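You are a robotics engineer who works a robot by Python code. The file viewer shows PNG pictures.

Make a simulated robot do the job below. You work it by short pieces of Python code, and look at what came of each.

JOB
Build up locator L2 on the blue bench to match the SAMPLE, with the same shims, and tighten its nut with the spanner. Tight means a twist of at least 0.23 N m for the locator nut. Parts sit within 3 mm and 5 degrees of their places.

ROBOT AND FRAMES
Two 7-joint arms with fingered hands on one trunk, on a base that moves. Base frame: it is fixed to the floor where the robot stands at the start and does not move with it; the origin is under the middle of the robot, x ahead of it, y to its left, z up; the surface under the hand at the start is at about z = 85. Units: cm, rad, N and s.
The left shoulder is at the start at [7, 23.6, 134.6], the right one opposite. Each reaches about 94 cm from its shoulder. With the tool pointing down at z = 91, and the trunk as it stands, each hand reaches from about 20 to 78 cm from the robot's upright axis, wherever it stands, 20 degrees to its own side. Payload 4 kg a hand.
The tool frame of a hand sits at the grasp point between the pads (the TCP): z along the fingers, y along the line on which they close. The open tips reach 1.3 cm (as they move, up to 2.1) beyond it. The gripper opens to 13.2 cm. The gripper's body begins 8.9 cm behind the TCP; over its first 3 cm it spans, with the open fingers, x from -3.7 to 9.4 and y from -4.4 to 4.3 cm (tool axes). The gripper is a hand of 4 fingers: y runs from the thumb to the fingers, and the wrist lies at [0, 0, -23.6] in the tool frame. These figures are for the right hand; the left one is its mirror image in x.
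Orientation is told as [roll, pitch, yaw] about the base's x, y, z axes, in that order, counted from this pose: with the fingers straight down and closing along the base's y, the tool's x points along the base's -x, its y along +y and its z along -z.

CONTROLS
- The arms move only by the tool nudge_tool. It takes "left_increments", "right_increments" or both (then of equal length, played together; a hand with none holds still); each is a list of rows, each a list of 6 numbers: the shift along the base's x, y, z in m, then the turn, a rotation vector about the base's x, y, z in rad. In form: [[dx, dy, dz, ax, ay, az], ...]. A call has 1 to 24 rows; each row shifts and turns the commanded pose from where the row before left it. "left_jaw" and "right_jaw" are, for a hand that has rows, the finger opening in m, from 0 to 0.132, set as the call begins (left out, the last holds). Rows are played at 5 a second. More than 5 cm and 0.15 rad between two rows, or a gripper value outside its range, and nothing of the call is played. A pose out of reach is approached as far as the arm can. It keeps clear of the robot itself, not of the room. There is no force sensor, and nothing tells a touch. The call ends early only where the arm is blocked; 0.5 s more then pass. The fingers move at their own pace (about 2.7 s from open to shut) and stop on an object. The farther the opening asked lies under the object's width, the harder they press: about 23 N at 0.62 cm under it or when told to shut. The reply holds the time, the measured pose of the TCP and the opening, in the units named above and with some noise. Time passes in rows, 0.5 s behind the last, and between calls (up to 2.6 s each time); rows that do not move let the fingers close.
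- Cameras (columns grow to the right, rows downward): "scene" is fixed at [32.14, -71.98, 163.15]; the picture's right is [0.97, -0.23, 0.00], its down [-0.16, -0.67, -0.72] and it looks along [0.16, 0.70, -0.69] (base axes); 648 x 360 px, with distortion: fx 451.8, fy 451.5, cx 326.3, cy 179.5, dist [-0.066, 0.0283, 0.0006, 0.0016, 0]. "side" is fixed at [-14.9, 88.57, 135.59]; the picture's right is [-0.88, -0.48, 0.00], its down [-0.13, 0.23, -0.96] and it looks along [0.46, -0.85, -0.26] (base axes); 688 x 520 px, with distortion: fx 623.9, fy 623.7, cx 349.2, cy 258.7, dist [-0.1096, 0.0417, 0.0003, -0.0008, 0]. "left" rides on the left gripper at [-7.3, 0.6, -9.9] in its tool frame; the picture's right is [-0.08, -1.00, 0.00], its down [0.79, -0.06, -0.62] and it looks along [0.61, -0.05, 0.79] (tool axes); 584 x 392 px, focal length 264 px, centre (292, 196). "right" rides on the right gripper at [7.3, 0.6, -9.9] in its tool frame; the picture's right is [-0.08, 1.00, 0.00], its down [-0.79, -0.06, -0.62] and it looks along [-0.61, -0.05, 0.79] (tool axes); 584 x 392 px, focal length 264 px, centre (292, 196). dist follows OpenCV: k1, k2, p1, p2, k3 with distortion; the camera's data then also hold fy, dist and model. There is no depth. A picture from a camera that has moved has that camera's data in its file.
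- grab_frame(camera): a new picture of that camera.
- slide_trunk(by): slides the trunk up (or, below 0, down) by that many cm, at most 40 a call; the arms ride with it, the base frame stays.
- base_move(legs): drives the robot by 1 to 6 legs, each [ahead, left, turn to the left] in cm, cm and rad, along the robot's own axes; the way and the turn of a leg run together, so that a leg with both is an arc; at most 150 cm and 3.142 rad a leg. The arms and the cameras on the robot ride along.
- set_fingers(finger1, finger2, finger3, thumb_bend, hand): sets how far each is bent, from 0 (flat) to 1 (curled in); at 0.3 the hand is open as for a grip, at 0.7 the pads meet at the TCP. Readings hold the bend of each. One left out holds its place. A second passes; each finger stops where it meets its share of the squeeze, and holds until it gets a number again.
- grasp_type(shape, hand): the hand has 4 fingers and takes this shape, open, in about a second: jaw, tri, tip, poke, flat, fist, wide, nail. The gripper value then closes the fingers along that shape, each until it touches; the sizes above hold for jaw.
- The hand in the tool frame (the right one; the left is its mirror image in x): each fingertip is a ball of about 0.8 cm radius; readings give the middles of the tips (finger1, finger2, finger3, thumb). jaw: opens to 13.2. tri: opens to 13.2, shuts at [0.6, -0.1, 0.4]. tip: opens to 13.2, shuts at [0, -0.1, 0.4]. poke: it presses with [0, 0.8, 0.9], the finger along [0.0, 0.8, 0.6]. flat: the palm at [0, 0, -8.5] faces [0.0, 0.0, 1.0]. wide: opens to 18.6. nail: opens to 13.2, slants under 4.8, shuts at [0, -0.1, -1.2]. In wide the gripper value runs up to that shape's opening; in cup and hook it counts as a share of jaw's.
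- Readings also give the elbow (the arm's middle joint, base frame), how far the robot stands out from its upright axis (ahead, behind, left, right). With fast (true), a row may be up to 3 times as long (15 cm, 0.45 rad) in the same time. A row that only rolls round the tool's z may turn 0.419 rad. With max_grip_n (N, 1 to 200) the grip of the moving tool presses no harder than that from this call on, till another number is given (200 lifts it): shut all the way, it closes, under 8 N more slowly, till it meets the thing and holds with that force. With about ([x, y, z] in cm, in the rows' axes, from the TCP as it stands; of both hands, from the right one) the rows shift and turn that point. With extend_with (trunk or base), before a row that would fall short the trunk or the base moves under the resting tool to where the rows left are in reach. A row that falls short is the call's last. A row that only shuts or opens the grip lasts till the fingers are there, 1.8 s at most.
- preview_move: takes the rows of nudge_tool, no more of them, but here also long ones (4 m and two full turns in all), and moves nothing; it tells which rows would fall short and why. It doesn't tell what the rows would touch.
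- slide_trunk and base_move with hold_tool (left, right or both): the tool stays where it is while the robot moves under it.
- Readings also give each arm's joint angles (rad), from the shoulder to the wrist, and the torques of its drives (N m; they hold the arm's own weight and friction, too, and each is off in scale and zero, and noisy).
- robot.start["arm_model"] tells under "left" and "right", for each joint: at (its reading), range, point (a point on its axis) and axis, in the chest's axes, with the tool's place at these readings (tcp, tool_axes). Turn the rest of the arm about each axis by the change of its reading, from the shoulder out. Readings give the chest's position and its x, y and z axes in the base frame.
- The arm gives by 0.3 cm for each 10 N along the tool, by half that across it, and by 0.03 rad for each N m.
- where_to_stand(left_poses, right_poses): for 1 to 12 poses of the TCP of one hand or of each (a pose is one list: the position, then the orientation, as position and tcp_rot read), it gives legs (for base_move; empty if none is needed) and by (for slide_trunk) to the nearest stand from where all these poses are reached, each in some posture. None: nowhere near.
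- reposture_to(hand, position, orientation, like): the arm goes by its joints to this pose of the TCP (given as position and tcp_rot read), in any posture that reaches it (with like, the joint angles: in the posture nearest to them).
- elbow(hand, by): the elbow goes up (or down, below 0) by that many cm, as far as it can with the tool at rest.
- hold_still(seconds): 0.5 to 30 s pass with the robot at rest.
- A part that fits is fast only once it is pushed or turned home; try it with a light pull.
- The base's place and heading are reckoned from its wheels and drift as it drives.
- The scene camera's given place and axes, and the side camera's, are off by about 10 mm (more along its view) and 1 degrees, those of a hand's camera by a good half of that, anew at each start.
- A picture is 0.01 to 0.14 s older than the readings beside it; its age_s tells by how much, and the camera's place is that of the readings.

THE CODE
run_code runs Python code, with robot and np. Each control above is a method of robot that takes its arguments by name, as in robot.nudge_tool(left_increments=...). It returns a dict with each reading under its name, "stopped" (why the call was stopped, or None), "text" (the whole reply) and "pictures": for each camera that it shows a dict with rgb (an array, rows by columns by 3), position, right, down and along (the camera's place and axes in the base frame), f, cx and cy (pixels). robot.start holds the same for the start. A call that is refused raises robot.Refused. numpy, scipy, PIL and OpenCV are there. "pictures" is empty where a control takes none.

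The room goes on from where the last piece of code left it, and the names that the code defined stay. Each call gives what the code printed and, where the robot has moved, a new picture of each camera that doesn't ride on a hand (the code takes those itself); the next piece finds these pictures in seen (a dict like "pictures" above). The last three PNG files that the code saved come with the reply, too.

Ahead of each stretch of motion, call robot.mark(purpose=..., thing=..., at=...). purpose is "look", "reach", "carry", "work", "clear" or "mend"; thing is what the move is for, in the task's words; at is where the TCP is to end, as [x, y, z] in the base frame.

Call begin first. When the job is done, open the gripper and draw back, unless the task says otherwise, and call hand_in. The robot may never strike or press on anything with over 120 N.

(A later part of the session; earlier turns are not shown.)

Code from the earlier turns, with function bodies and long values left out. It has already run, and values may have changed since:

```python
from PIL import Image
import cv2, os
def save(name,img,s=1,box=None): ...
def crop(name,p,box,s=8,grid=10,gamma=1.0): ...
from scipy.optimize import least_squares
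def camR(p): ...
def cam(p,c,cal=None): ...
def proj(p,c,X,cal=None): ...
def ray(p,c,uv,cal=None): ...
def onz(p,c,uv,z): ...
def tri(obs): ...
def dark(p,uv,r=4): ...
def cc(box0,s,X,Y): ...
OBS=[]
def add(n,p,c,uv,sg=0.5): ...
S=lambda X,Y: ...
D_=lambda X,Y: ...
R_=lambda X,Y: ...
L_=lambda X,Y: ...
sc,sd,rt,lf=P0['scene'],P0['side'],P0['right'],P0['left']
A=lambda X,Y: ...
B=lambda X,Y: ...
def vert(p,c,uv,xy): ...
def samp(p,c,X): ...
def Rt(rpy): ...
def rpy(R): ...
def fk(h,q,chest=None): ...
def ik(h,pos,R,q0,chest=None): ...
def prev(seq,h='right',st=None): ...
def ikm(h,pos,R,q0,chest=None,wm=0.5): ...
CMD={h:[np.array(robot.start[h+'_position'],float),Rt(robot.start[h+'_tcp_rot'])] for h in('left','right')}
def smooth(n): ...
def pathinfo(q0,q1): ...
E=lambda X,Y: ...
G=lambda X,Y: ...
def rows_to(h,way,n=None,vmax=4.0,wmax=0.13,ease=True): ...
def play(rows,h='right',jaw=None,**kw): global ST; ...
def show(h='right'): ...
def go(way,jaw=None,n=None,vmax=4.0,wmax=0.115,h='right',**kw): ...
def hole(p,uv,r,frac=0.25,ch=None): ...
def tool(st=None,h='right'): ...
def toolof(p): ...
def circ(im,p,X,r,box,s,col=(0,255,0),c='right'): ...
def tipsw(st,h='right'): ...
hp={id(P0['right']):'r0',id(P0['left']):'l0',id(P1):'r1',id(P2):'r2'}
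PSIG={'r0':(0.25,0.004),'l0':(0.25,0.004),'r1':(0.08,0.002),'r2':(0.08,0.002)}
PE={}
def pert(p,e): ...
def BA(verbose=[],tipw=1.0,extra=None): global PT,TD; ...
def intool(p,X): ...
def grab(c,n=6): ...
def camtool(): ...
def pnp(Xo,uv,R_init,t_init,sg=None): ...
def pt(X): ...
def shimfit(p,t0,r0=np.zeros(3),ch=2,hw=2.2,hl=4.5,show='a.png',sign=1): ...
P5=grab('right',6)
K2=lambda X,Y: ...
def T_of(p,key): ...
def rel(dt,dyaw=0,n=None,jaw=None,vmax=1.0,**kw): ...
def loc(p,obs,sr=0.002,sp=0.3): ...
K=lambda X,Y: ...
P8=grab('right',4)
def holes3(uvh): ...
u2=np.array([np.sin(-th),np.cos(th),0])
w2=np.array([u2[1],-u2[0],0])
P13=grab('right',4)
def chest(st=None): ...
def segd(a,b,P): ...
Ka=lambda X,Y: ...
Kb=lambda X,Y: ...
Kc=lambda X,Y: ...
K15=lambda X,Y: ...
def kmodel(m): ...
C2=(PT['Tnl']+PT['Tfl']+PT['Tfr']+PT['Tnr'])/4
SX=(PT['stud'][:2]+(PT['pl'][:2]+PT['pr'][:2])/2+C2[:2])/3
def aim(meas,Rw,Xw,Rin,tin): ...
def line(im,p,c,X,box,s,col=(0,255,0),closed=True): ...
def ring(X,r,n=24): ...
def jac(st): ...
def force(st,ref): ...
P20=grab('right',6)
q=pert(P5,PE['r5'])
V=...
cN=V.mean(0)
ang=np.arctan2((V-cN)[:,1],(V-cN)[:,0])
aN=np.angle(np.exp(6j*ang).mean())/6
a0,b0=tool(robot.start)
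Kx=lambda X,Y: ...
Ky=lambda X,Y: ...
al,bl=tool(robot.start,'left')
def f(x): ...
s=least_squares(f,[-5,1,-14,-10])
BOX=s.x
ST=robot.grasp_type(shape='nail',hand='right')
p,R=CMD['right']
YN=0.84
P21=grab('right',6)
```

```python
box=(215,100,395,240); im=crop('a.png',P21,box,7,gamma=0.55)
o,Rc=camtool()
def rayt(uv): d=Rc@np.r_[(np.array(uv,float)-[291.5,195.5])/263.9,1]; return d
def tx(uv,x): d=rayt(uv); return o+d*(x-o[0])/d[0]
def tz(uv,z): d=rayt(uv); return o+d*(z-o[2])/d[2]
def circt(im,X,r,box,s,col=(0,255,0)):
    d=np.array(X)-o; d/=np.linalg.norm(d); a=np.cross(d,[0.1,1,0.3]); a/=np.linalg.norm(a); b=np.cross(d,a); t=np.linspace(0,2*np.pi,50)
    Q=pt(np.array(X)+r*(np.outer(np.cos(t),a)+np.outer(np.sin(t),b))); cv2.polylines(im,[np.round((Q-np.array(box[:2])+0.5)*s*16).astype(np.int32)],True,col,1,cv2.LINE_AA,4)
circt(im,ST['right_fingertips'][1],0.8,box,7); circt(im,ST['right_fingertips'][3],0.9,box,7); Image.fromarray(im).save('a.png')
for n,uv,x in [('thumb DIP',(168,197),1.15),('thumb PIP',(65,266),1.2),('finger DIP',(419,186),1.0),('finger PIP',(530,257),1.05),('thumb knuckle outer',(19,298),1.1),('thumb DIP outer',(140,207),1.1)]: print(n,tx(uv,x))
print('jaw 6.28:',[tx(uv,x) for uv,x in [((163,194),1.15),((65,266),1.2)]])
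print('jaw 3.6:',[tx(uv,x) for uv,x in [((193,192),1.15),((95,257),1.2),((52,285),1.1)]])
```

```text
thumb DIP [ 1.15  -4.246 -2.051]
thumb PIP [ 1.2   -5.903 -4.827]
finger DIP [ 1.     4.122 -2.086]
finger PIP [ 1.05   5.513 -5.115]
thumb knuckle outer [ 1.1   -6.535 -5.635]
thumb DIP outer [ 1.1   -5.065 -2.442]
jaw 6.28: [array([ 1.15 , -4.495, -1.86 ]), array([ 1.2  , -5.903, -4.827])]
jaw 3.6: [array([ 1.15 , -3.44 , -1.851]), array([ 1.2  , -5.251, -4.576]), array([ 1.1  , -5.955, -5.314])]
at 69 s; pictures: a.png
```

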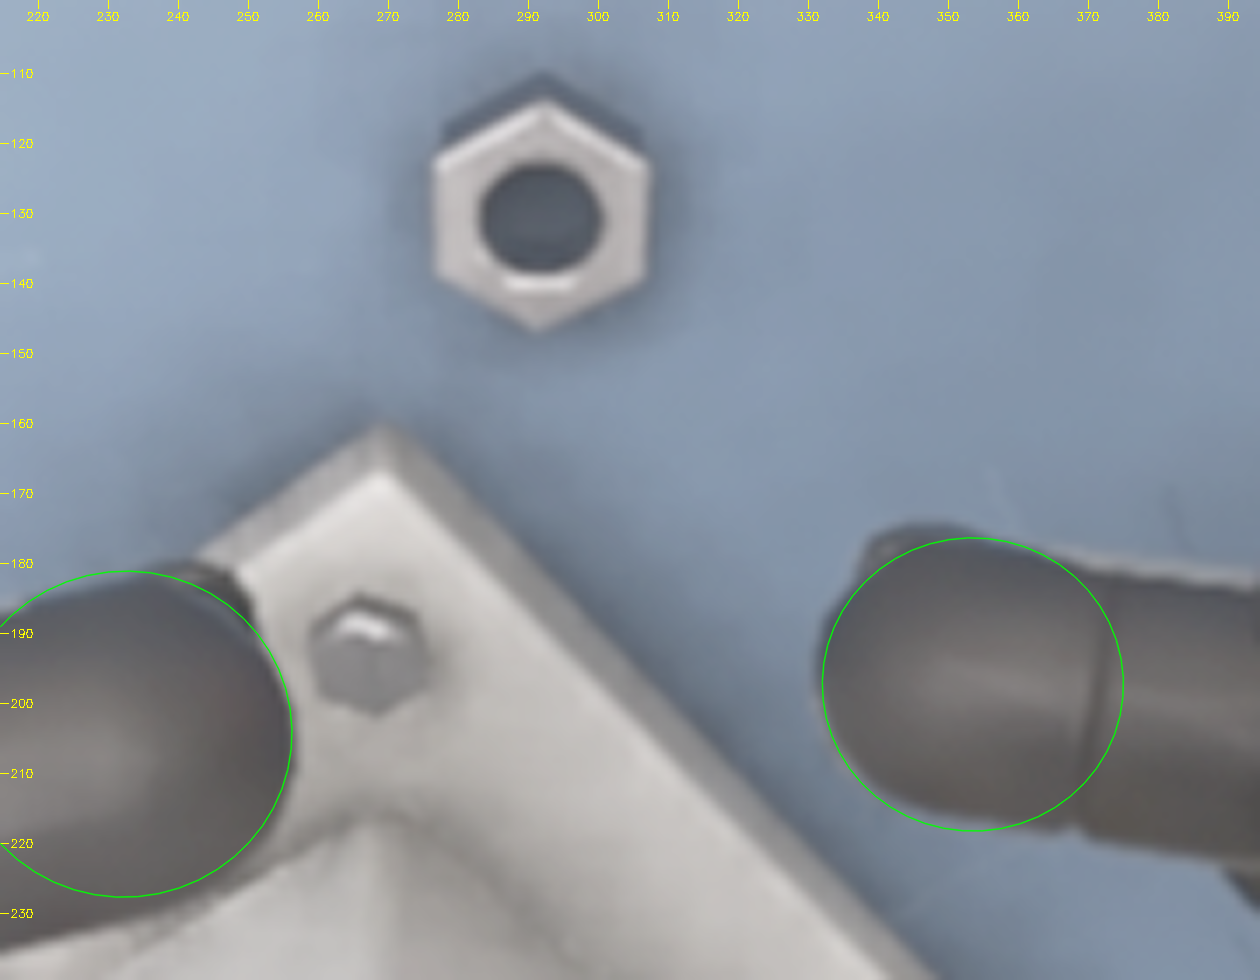

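```python
Kn=lambda X,Y:cc((215,100),7,X,Y)
Vn=[Kn(*v) for v in [(544,98),(652,163),(647,279),(539,334),(432,273),(432,159)]]
uvn=Kn(541,219)
add('nut',P21,'right',uvn,0.4); add('Cnr',P21,'right',Kn(380,470),0.6); add('Cnl',P21,'right',(364.5,262.5),0.7)
hp[id(P21)]='r21'; PSIG['r21']=(0.1,0.002); BA(['nut','Cnr'])
q=pert(P21,PE['r21']); a,b=toolof(q); print(a,rpy(b)); tn=(PT['nut']-a)@b; print('nut in tool',tn)
Vw=np.array([onz(q,'right',v,PT['nut'][2]) for v in Vn]); dV=Vw-Vw.mean(0); print(np.linalg.norm(dV,axis=1),np.angle(np.exp(6j*np.arctan2(dV[:,1],dV[:,0])).mean())/6+np.pi/3)
REF=ST
yN=0.80; Rn=Rt([0,0,yN])
pN,RN=aim((a,b),Rn,np.r_[PT['nut'][:2],85.07],np.eye(3),np.array([0,-0.06,-0.2])); print(pN,rpy(RN))
go([(pN+[0,0,2.5],RN),(pN+[0,0,0.6],RN),(pN,RN)],vmax=1.3)
print(force(ST,REF))
P22=grab('right',6); crop('a.png',P22,(130,100,450,300),4,gamma=0.6); crop('b.png',grab('side',6),(190,260,300,365),8,gamma=0.7)
```

```text
cost 50.6 td -0.0
{'scene': array([ 1.12 , -0.419,  0.162,  0.023, -0.01 ,  0.017]), 'side': array([-0.285,  0.752,  0.637, -0.006, -0.001, -0.005]), 'left': array([ 0.279, -0.567,  0.423,  0.015, -0.004,  0.008]), 'right': array([-0.121,  0.266,  1.166, -0.001, -0.001, -0.001])}
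{'r0': array([ 0.008,  0.016,  0.018,  0.002, -0.001, -0.   ]), 'l0': array([ 0.071, -0.101, -0.031, -0.   , -0.004, -0.002]), 'r1': array([ 0.106, -0.008, -0.076, -0.001,  0.   ,  0.   ]), 'r2': array([-0.046,  0.076, -0.025,  0.001,  0.001,  0.   ]), 'r3': array([-0.026, -0.029,  0.091,  0.001,  0.   , -0.   ]), 'r5': array([-0.041, -0.072,  0.041, -0.001,  0.   ,  0.001]), 'r9': array([-0.036, -0.001, -0.108, -0.001,  0.001,  0.   ]), 'r14': array([ 0.062, -0.064, -0.033, -0.   , -0.001,  0.   ]), 'r16': array([-0.005,  0.062,  0.071,  0.   , -0.   , -0.001]), 'r21': array([-0.027,  0.067,  0.092,  0.001, -0.   ,  0.   ])}
cam offset in tool [-0.915 -0.191  0.756]
nut [58.329 -2.601 85.857] [('scene', [-0.3, 0.1]), ('right', [-0.1, -0.1]), ('side', [0.2, -0.1]), ('right', [-0.0, -0.0]), ('right', [-0.1, 0.1]), ('right', [0.1, 0.1])]
Cnr [60.888 -2.114 86.132] [('scene', [0.4, -0.1]), ('side', [0.3, -0.1]), ('right', [0.7, 0.5]), ('right', [0.3, 0.0]), ('right', [-0.2, -0.3])]
[58.278 -2.476 90.862] [-0.003  0.003  0.841]
nut in tool [ 0.044 -0.106  5.005]
[1.011 1.007 1.021 1.026 1.016 1.008] 0.7432768183557261
[58.208 -2.733 85.008] [ 0.003 -0.003  0.799]
t 70.1 cmd [58.21 -2.73 85.01] [ 0.003 -0.003  0.799] is [58.15, -2.82, 84.92] [0.005, 0.0, 0.804] w 2.83
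  tips [[2.36, 10.31, -1.23], [-0.05, 2.22, -1.17], [-2.27, 10.14, -1.2], [0.01, -2.41, -1.24]] bend [0.01, 0.66, 0.02, 0.5]
  q [1.794, 0.049, -2.236, 1.342, -0.969, 0.358, 0.524] tq [22.38, 1.98, 5.86, -3.91, 0.2, 0.01, 0.08] elbow [41.6, -22.91, 129.83] chest [0.46, 0.19, 124.04]
[ 0.052 -0.336  0.288]
at 70 s; pictures: scene, side, a.png, b.png
```

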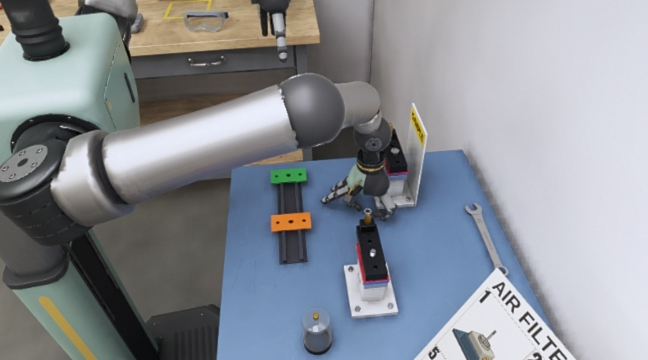

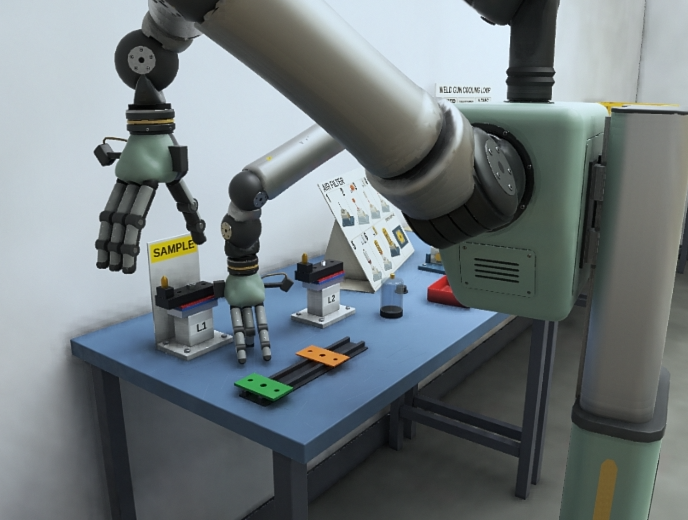

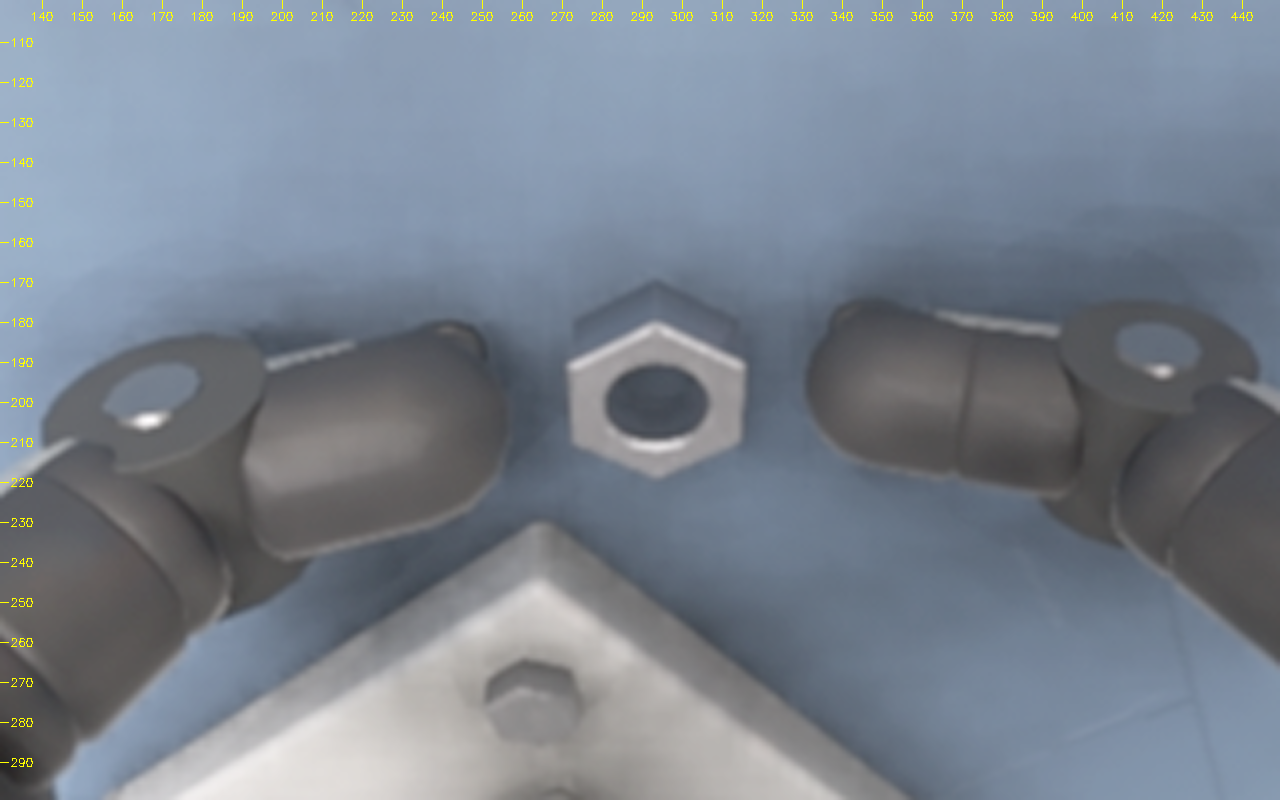

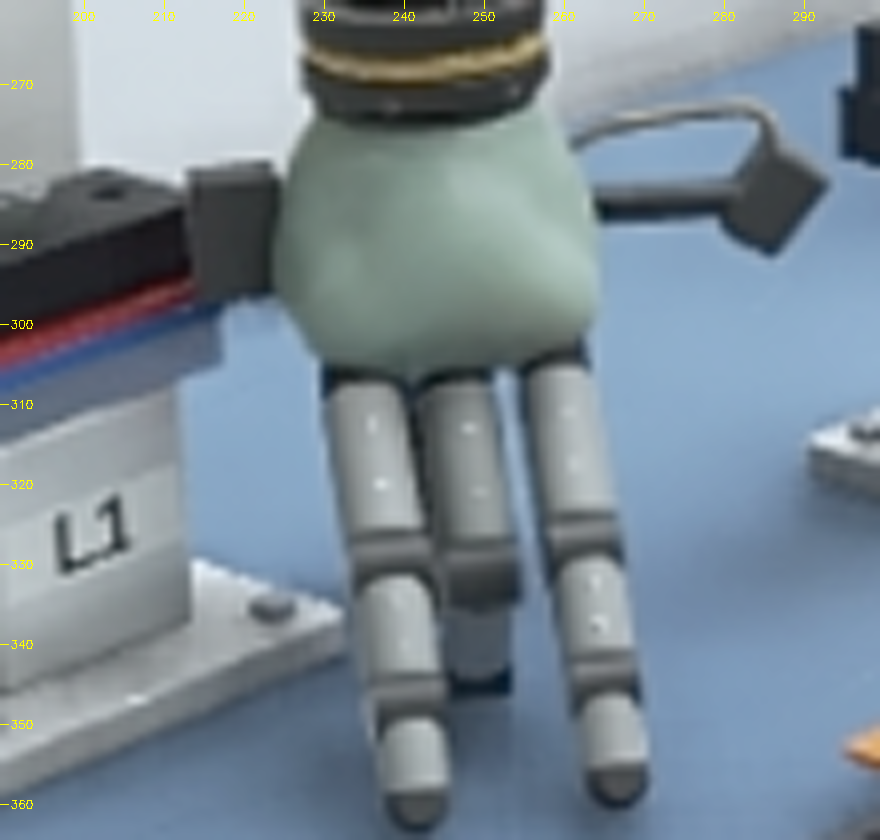

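```python
a,b=toolof(P22); print(a, tz((293.7,200.3),-(85.857-a[2])))
REF2=ST
rel([-0.03,0,0.2],0,n=1); print(force(ST,REF2))
P23=grab('right',4); crop('a.png',P23,(130,100,450,300),4,gamma=0.6)
```

```text
[58.189 -2.634 84.968] [-0.257 -0.064 -0.889]
t 70.8 cmd [58.23 -2.71 84.81] [ 0.003 -0.003  0.799] is [58.28, -2.64, 84.8] [0.005, 0.0, 0.804] w 2.83
  tips [[2.36, 10.31, -1.23], [-0.05, 2.22, -1.17], [-2.27, 10.14, -1.2], [0.01, -2.41, -1.24]] bend [0.01, 0.66, 0.02, 0.5]
  q [1.791, 0.044, -2.238, 1.333, -0.967, 0.36, 0.522] tq [22.75, 2.11, 5.93, -3.95, 0.12, 0.0, 0.07] elbow [41.27, -22.68, 129.7] chest [0.46, 0.2, 124.04]
[ 0.042  0.26  -0.749]
at 71 s; pictures: scene, side, a.png
```

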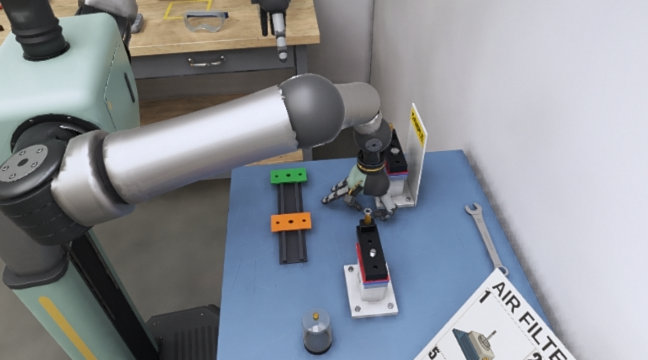

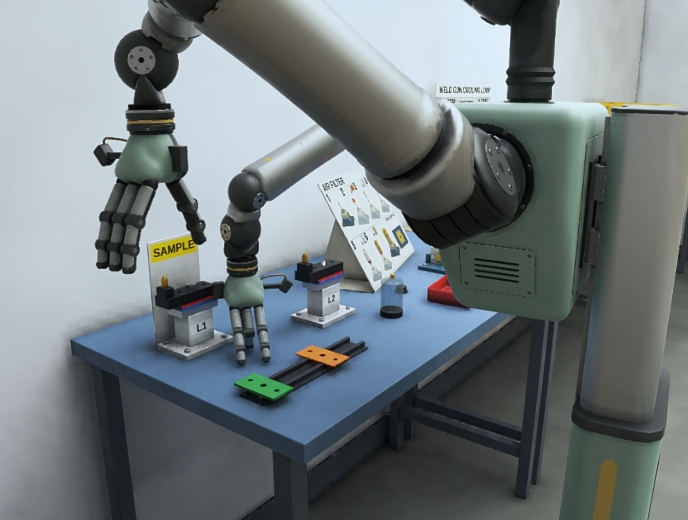

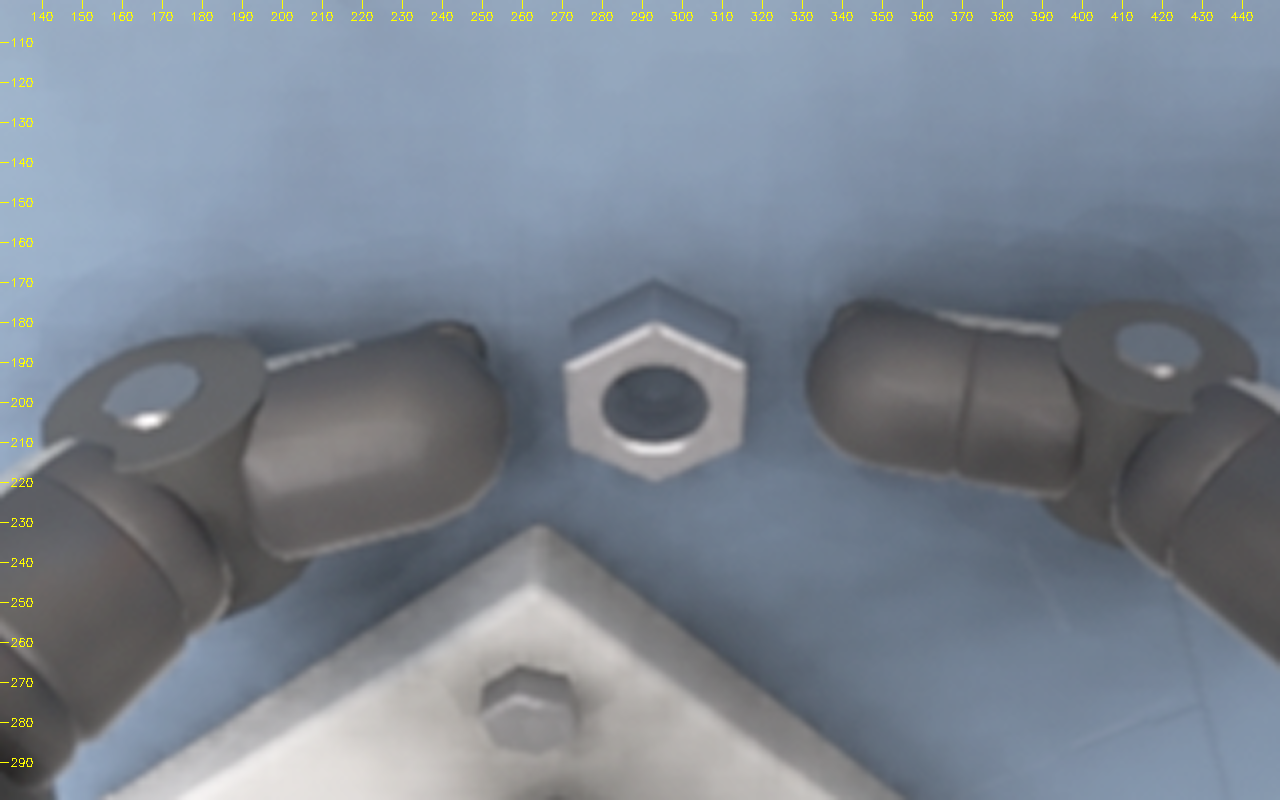

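```python
play([[0,0,-0.001,0,0,0],[0]*6,[0]*6,[0]*6,[0]*6,[0]*6],jaw=0,max_grip_n=5); print(force(ST,REF2))
P24=grab('right',4); crop('a.png',P24,(180,130,410,270),5,gamma=0.6)
```

```text
t 72.5 cmd [58.23 -2.71 84.71] [ 0.003 -0.003  0.799] is [58.3, -2.51, 84.79] [0.011, 0.0, 0.806] w 1.15
  tips [[2.39, 9.74, -0.74], [0.0, 1.26, -1.09], [-2.25, 9.68, -0.67], [0.0, -1.84, -1.24]] bend [0.06, 0.73, 0.07, 0.54]
  q [1.789, 0.045, -2.236, 1.33, -0.965, 0.367, 0.518] tq [21.29, 2.85, 4.48, -4.97, -0.19, -0.6, 0.01] elbow [41.7, -22.76, 129.52] chest [0.32, 0.13, 123.92]
[-2.209  1.819  2.887]
at 72 s; pictures: scene, side, a.png
```

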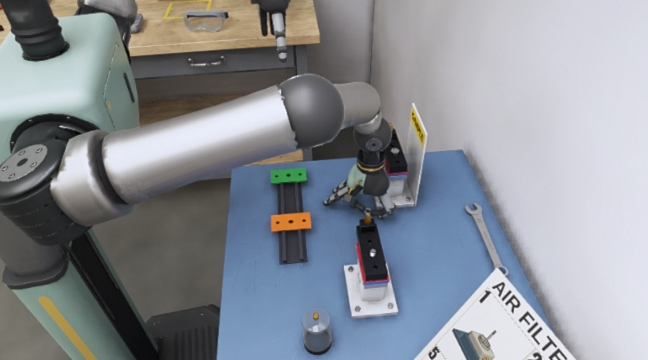

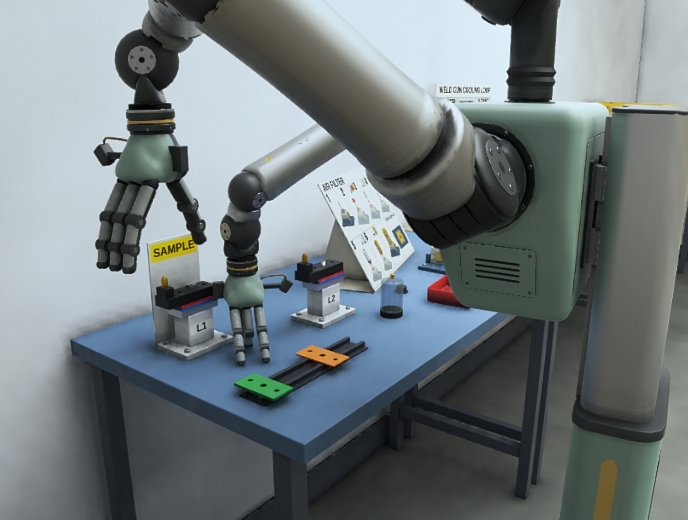

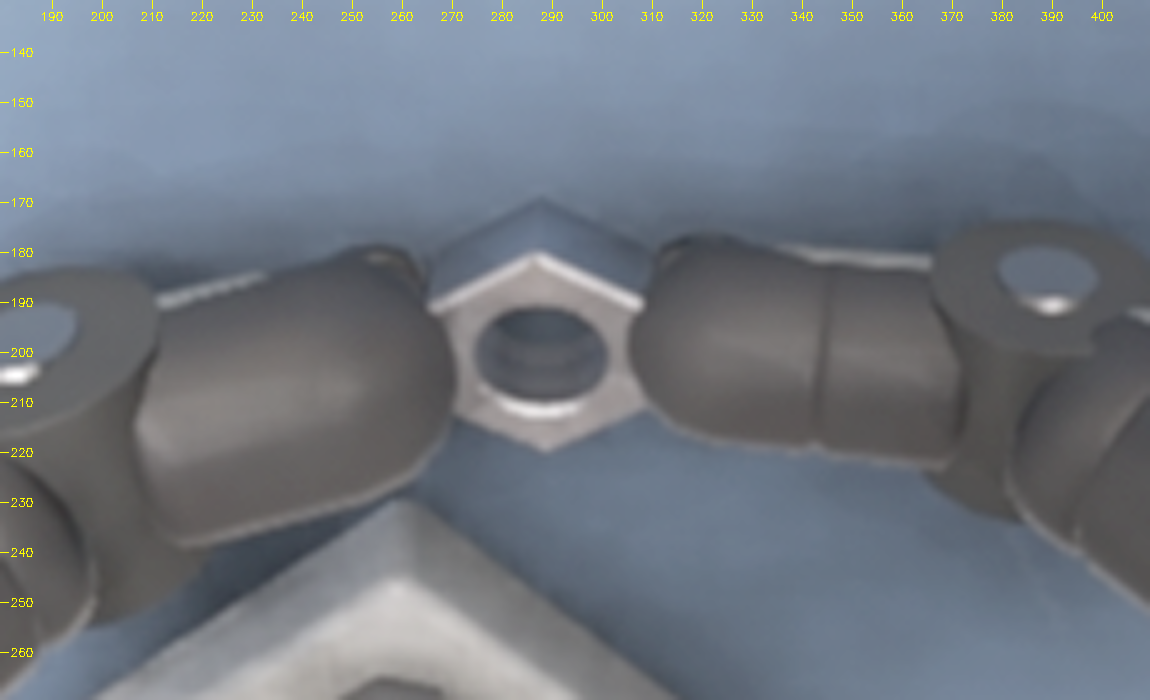

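```python
robot.mark(purpose='carry',thing='locator nut onto the stud of L2',at=[SX[0],SX[1],97.6])
p,R=CMD['right']
rows=[[0,0,0.008,0,0,0]]*3
play(rows)
P25=grab('right',3); crop('a.png',P25,(180,130,410,270),5,gamma=0.6)
```

```text
t 73.5 cmd [58.23 -2.71 87.11] [ 0.003 -0.003  0.799] is [58.32, -2.47, 87.14] [0.004, 0.001, 0.803] w 1.14
  tips [[2.32, 9.17, -0.26], [0.0, 1.26, -1.09], [-2.35, 9.02, -0.23], [0.0, -1.84, -1.24]] bend [0.12, 0.73, 0.13, 0.54]
  q [1.831, 0.054, -2.215, 1.354, -0.997, 0.38, 0.524] tq [22.1, 1.99, 6.08, -4.63, 0.05, 0.1, 0.01] elbow [41.19, -22.87, 131.22] chest [0.43, 0.19, 123.87]
at 74 s; pictures: scene, side, a.png
```

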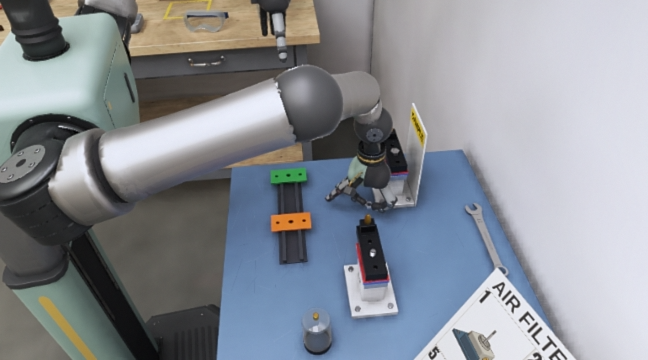

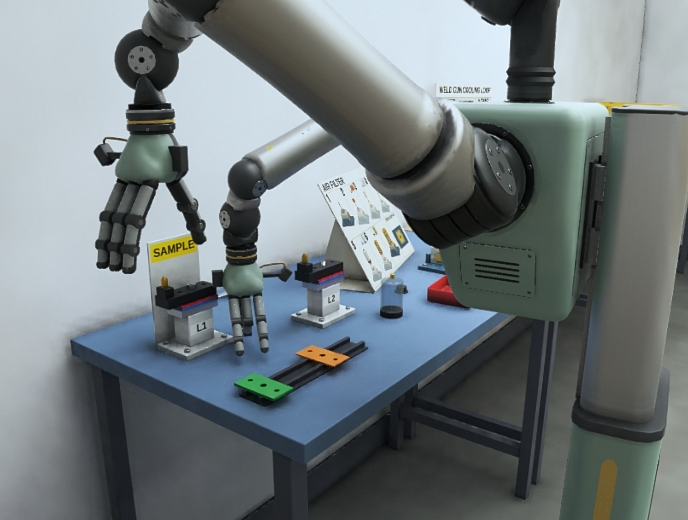

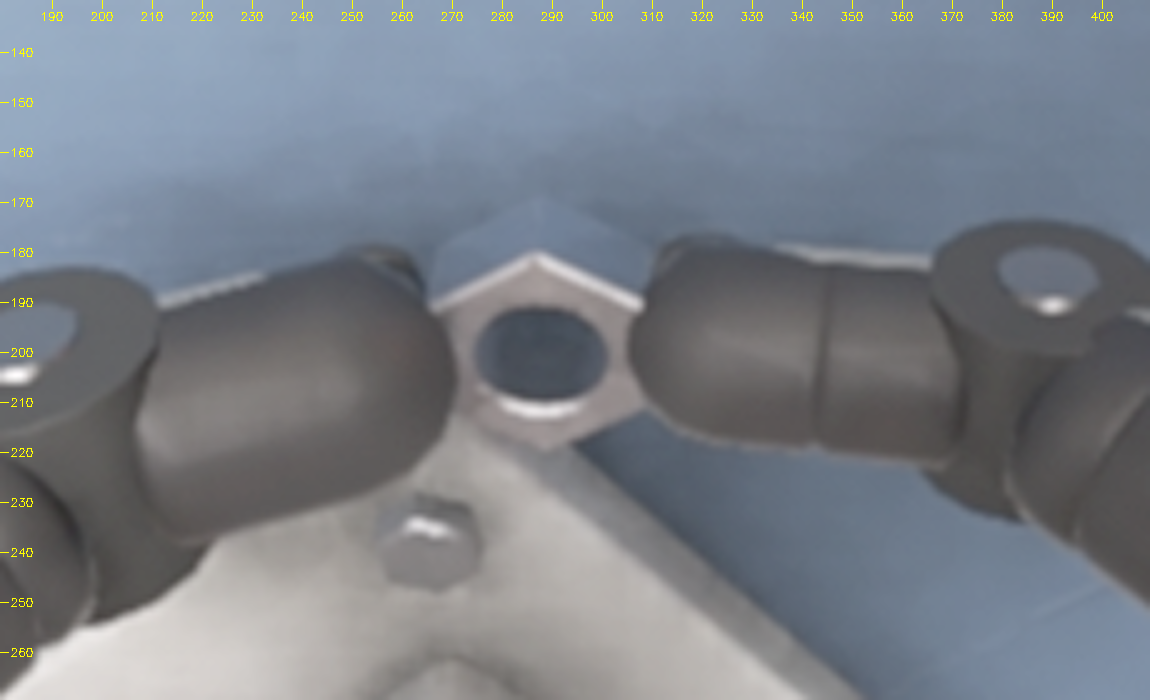

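```python
tN=tz(cc((180,130),5,541,357),-1.15); print(tN)
Y0=2.55; R0n=Rt([0,0,Y0]); pT=np.r_[SX,99.5]-R0n@np.r_[tN[:2],0]; print(pT)
way=[([57.3,-3.6,95],0.85),([55.3,-9,102.8],1.45),([52.8,-20,103.3],2.3),(np.r_[pT[:2],102.3],Y0),(pT,Y0)]
print(prev([(p,[0,0,y]) for p,y in way],st=ST))
go(way,vmax=3.5,wmax=0.118)
P26=grab('right',6); crop('a.png',P26,(0,0,584,392),2,gamma=0.7,grid=20); crop('b.png',P26,(200,110,380,250),7,gamma=0.6)
```

```text
[-0.058 -0.285 -1.15 ]
[ 52.33 -23.4   99.5 ]
every row is in reach
right fingertips at the last pose, as now bent (base frame): [[49.0, -32.4, 99.7], [51.6, -24.5, 100.5], [45.3, -29.7, 99.6], [53.3, -22.0, 100.6]]
t 78.5 cmd [ 52.33 -23.4   99.5 ] [0.   0.   2.55] is [52.46, -23.38, 99.46] [-0.001, 0.0, 2.554] w 1.14
  tips [[2.32, 9.17, -0.26], [0.0, 1.26, -1.09], [-2.35, 9.02, -0.23], [0.0, -1.84, -1.24]] bend [0.12, 0.73, 0.13, 0.54]
  q [2.196, 0.639, -2.257, 1.861, -1.161, 0.387, -1.422] tq [18.61, -2.05, 6.95, -4.41, 0.14, -0.09, 0.08] elbow [32.1, -42.43, 139.75] chest [0.41, 0.02, 124.1]
at 78 s; pictures: scene, side, a.png, b.png
```

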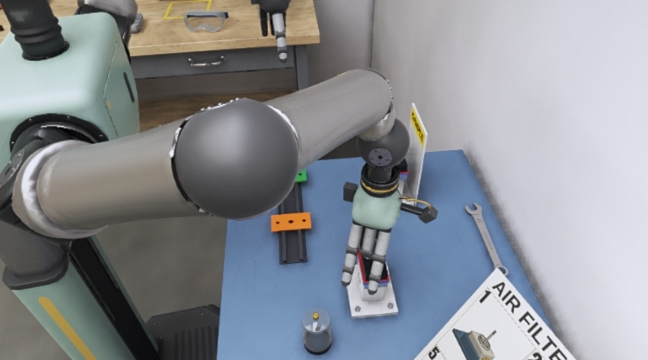

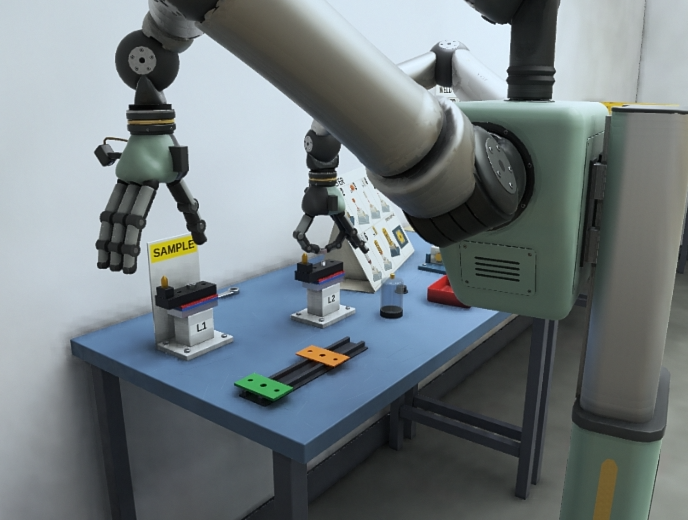

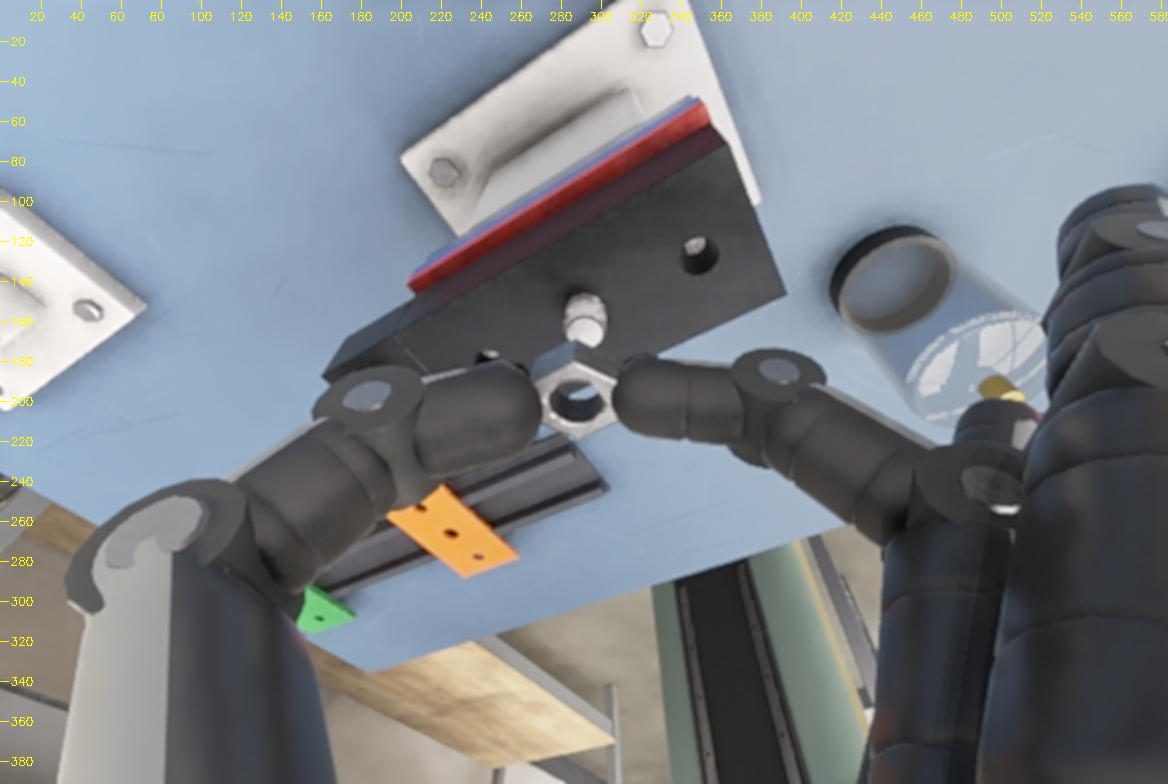

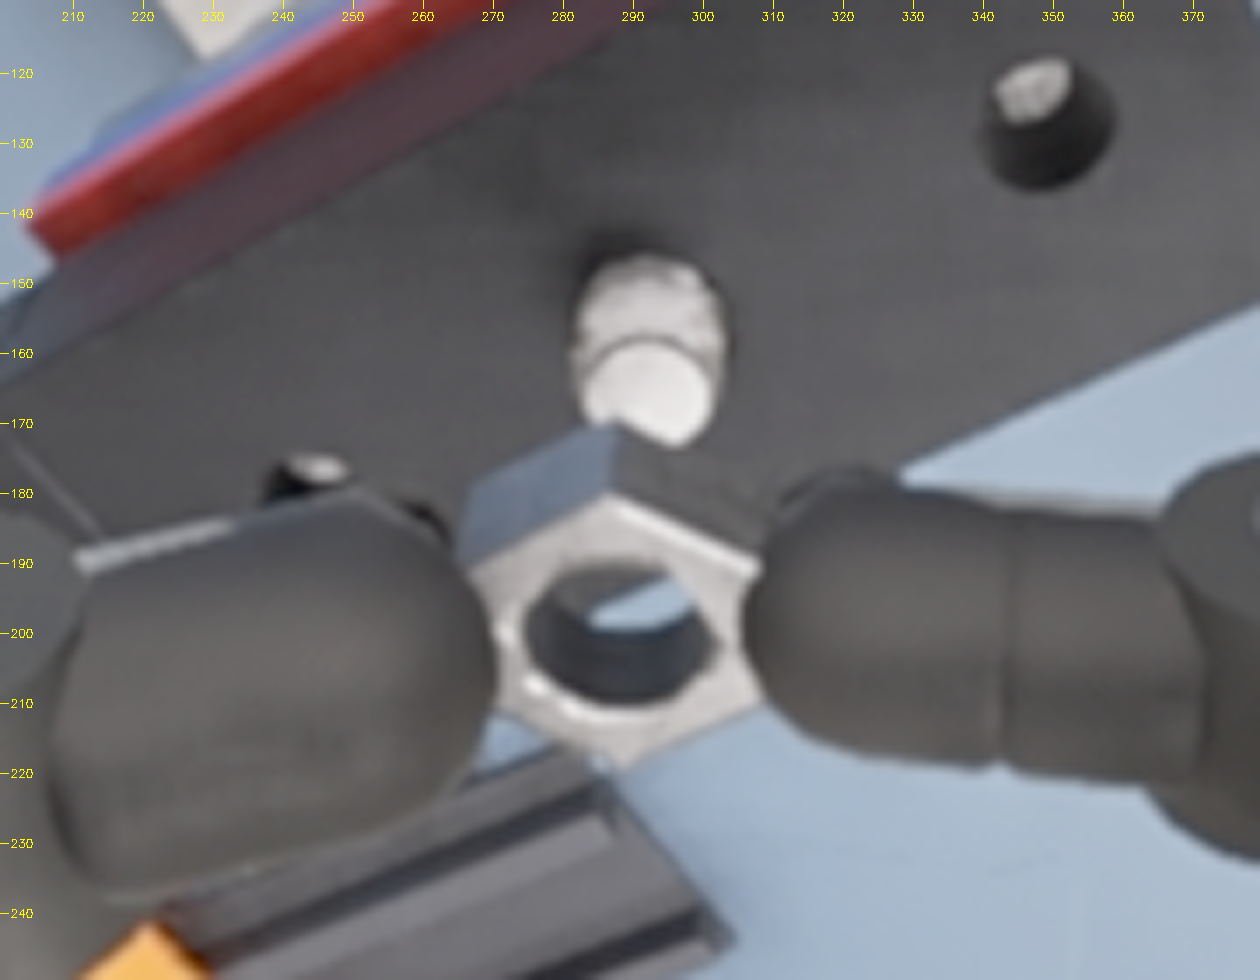

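```python
Km=lambda X,Y:cc((200,110),7,X,Y)
add('stud',P26,'right',Km(648,396),0.4); add('Bfl',P26,'right',(199.3,78.8),0.7); add('Cnr',P26,'right',(73.5,152.7),0.8)
for n,uv,r in [('oc',(225.5,265.7),6),('on',(238.7,277.7),5)]: add(n,P26,'right',hole(P26,uv,r)[0],0.4)
add('stud',P8,'right',(288.7,236),3); add('stud',P13,'right',cc((150,80),4,545,577),0.6)
add('pl',P13,'right',cc((150,80),4,856,436),0.5); add('pr',P13,'right',cc((150,80),4,250,476),0.5); hp[id(P13)]='r13'; PSIG['r13']=(0.1,0.002)
OBS[:]=[x for x in OBS if x[1] is not P8]
hp[id(P26)]='r26'; PSIG['r26']=(0.1,0.002); BA(['stud','Bfl','Cnr','oc','on','pl','pr'])
o,Rc=camtool()
q=pert(P26,PE['r26']); a,b=toolof(q); print(a,rpy(b)); ts=(PT['stud']-a)@b; print('stud in tool',ts)
def hexm(af,z=0): return np.array([[af/np.sqrt(3)*np.cos(k*np.pi/3),af/np.sqrt(3)*np.sin(k*np.pi/3),z] for k in range(6)])
for z in(-1.1,-1.15,-1.2): print(tz(Km(621,634),z))
print('block hole',(onz(q,'right',Km(1048,123),C2[2]+3.0)-a)@b,(np.r_[SX,C2[2]+3]-3*u2-a)@b)
```

```text
cost 73.4 td -0.0
{'scene': array([ 1.189, -0.621,  0.154,  0.021, -0.011,  0.018]), 'side': array([-0.259,  0.613,  0.637, -0.008, -0.002, -0.007]), 'left': array([ 0.275, -0.631,  0.454,  0.014, -0.004,  0.007]), 'right': array([-0.074,  0.292,  1.169,  0.001, -0.003, -0.002])}
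{'r0': array([ 0.038,  0.066,  0.035,  0.002, -0.001, -0.001]), 'l0': array([ 0.101, -0.09 , -0.037, -0.   , -0.003, -0.002]), 'r1': array([ 0.12 ,  0.024, -0.063, -0.   ,  0.001, -0.   ]), 'r2': array([-0.053,  0.095, -0.011,  0.001,  0.001, -0.   ]), 'r3': array([-0.023, -0.023,  0.106,  0.001,  0.001, -0.   ]), 'r5': array([-0.042, -0.045,  0.023, -0.001, -0.   ,  0.   ]), 'r9': array([-0.038,  0.006, -0.106, -0.001,  0.001,  0.   ]), 'r14': array([ 0.061, -0.036, -0.062, -0.   , -0.001,  0.   ]), 'r16': array([-0.022,  0.096,  0.035, -0.   , -0.001, -0.002]), 'r21': array([-0.048,  0.035,  0.082,  0.001,  0.   ,  0.   ]), 'r13': array([ 0.047, -0.052, -0.002, -0.   , -0.   , -0.   ]), 'r26': array([-0.029, -0.133,  0.032,  0.001, -0.003,  0.002])}
cam offset in tool [-0.941 -0.145  0.742]
stud [ 52.422 -23.092  97.923] [('side', [0.1, -0.2]), ('scene', [-0.1, 0.2]), ('right', [-0.0, 0.7]), ('right', [0.1, -0.1]), ('right', [0.1, -0.3])]
Bfl [ 57.798 -17.744  86.073] [('scene', [-0.2, -0.6]), ('side', [-0.7, 0.0]), ('right', [0.8, -0.3])]
Cnr [60.873 -2.15  86.059] [('scene', [0.4, 0.1]), ('side', [0.5, -0.0]), ('right', [0.3, 0.4]), ('right', [0.0, -0.2]), ('right', [-0.5, -0.7]), ('right', [-2.1, 3.0])]
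oc [40.157 -2.126 86.724] [('scene', [0.1, -0.1]), ('side', [0.1, -0.0]), ('left', [0.1, 0.0]), ('right', [0.0, 0.1]), ('right', [0.0, -0.0]), ('right', [0.0, 0.1]), ('right', [0.1, -0.4])]
on [37.179 -1.719 86.732] [('scene', [0.1, -0.2]), ('side', [-0.1, 0.1]), ('left', [0.1, 0.1]), ('right', [0.0, -0.0]), ('right', [0.0, -0.1]), ('right', [-0.0, 0.1]), ('right', [0.2, -0.4])]
pl [ 52.853 -20.142  96.226] [('side', [0.2, 0.3]), ('right', [-0.0, -0.1]), ('left', [-0.2, 0.1]), ('scene', [0.0, -0.2]), ('right', [-0.1, 0.0]), ('right', [-0.1, -0.2]), ('right', [-0.1, 0.2])]
pr [ 52.024 -26.069  96.248] [('side', [0.2, 0.2]), ('right', [0.1, 0.0]), ('right', [-0.2, -0.2]), ('right', [-0.0, 0.1])]
[ 52.585 -23.321  99.635] [-0.005 -0.001  2.556]
stud in tool [-0.26  -0.092  1.713]
[-0.07  -0.232 -1.1  ]
[-0.03  -0.228 -1.15 ]
[ 0.01  -0.224 -1.2  ]
block hole [1.105 2.682 2.607] [1.084 2.636 2.608]
at 78 s; pictures: none, as the robot has not moved
```

```python
OBS[:]=[x for x in OBS if not(x[1] is P26 and x[0]=='Cnr')]
BA(['stud','Bfl','oc']); o,Rc=camtool()
q=pert(P26,PE['r26']); a,b=toolof(q); print(a,rpy(b)); ts=(PT['stud']-a)@b; print('stud in tool',ts)
for z in(-1.1,-1.15,-1.2): print(tz(Km(621,634),z))
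C2=(PT['Tnl']+PT['Tfl']+PT['Tfr']+PT['Tnr'])/4; print(C2)
# the nut's depth from its hexagon, in the picture before the pinch
K4=lambda X,Y:cc((130,100),4,X,Y)
for af in(1.7,1.75):
    print(af,pnp(hexm(af),Vn,np.eye(3),[0,0,5])[:2], pnp(hexm(af),[K4(*v) for v in [(655,322),(747,366),(743,444),(655,483),(569,446),(564,368)]],np.eye(3),[0,0,-1])[:2])
print(toolof(P23)[0],toolof(P24)[0],toolof(P25)[0])
```

```text
cost 54.3 td -0.0
{'scene': array([ 1.145, -0.46 ,  0.193,  0.022, -0.01 ,  0.017]), 'side': array([-0.24 ,  0.716,  0.638, -0.007, -0.002, -0.005]), 'left': array([ 0.253, -0.577,  0.444,  0.015, -0.004,  0.008]), 'right': array([-0.11 ,  0.269,  1.173, -0.   , -0.001, -0.001])}
{'r0': array([ 0.009,  0.033,  0.014,  0.002, -0.001, -0.   ]), 'l0': array([ 0.069, -0.098, -0.031, -0.   , -0.004, -0.002]), 'r1': array([ 0.11 ,  0.004, -0.071, -0.001,  0.   ,  0.001]), 'r2': array([-0.043,  0.09 , -0.019,  0.001,  0.   ,  0.   ]), 'r3': array([-0.022, -0.015,  0.099,  0.001,  0.   , -0.   ]), 'r5': array([-0.048, -0.059,  0.043, -0.001,  0.   ,  0.001]), 'r9': array([-0.036,  0.009, -0.102, -0.001,  0.001,  0.   ]), 'r14': array([ 0.05 , -0.03 , -0.036, -0.   , -0.001,  0.   ]), 'r16': array([-0.025,  0.093,  0.065,  0.   , -0.   , -0.001]), 'r21': array([-0.031,  0.08 ,  0.096,  0.001, -0.   ,  0.001]), 'r13': array([ 0.049, -0.045,  0.02 , -0.   , -0.   , -0.   ]), 'r26': array([-0.018, -0.136, -0.056, -0.001, -0.   , -0.   ])}
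cam offset in tool [-0.923 -0.18   0.759]
stud [ 52.451 -23.114  97.902] [('side', [-0.0, -0.1]), ('scene', [0.0, 0.3]), ('right', [-0.1, 0.7]), ('right', [0.1, -0.0]), ('right', [0.0, -0.3])]
Bfl [ 57.764 -17.832  86.132] [('scene', [-0.2, -0.3]), ('side', [-0.3, -0.2]), ('right', [0.3, -0.2])]
oc [40.169 -2.13  86.72 ] [('scene', [0.1, -0.1]), ('side', [0.1, -0.0]), ('left', [0.1, 0.0]), ('right', [-0.0, 0.0]), ('right', [0.0, -0.0]), ('right', [0.0, 0.0]), ('right', [-0.1, 0.0])]
[ 52.583 -23.329  99.553] [-0.002 -0.002  2.553]
stud in tool [-0.225 -0.103  1.652]
[-0.061 -0.249 -1.1  ]
[-0.021 -0.245 -1.15 ]
[ 0.019 -0.241 -1.2  ]
[ 52.453 -23.11   93.994]
1.7 (array([ 0.264, -0.08 ,  4.506]), array([-0.012,  0.013,  0.096])) (array([ 0.002, -0.044, -1.272]), array([0.009, 0.004, 0.07 ]))
1.75 (array([ 0.085, -0.093,  4.905]), array([-0.012,  0.013,  0.096])) (array([-0.185, -0.056, -1.042]), array([0.009, 0.004, 0.07 ]))
[58.24  -2.613 84.724] [58.225 -2.452 84.755] [58.296 -2.511 87.099]
at 78 s; pictures: none, as the robot has not moved
```

```python
tN=np.array([-0.05,-0.247,-1.12])
go([(CMD['right'][0]+CMD['right'][1]@np.array([-0.18,0.145,1.7]),CMD['right'][1])],n=3)
REFN=ST
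P27=grab('right',6); crop('a.png',P27,(0,0,584,392),2,gamma=0.7,grid=20); crop('b.png',P27,(230,130,380,240),8,gamma=0.6)
```

```text
t 80.0 cmd [ 52.1  -23.42  97.8 ] [0.   0.   2.55] is [52.15, -23.22, 97.8] [-0.003, 0.0, 2.554] w 1.14
  tips [[2.32, 9.17, -0.26], [0.0, 1.26, -1.09], [-2.35, 9.02, -0.23], [0.0, -1.84, -1.24]] bend [0.12, 0.73, 0.13, 0.54]
  q [2.164, 0.644, -2.26, 1.873, -1.14, 0.351, -1.41] tq [18.66, -1.91, 7.16, -4.03, -0.05, -0.08, 0.04] elbow [32.43, -42.42, 138.86] chest [0.41, 0.0, 124.1]
at 80 s; pictures: scene, side, a.png, b.png
```

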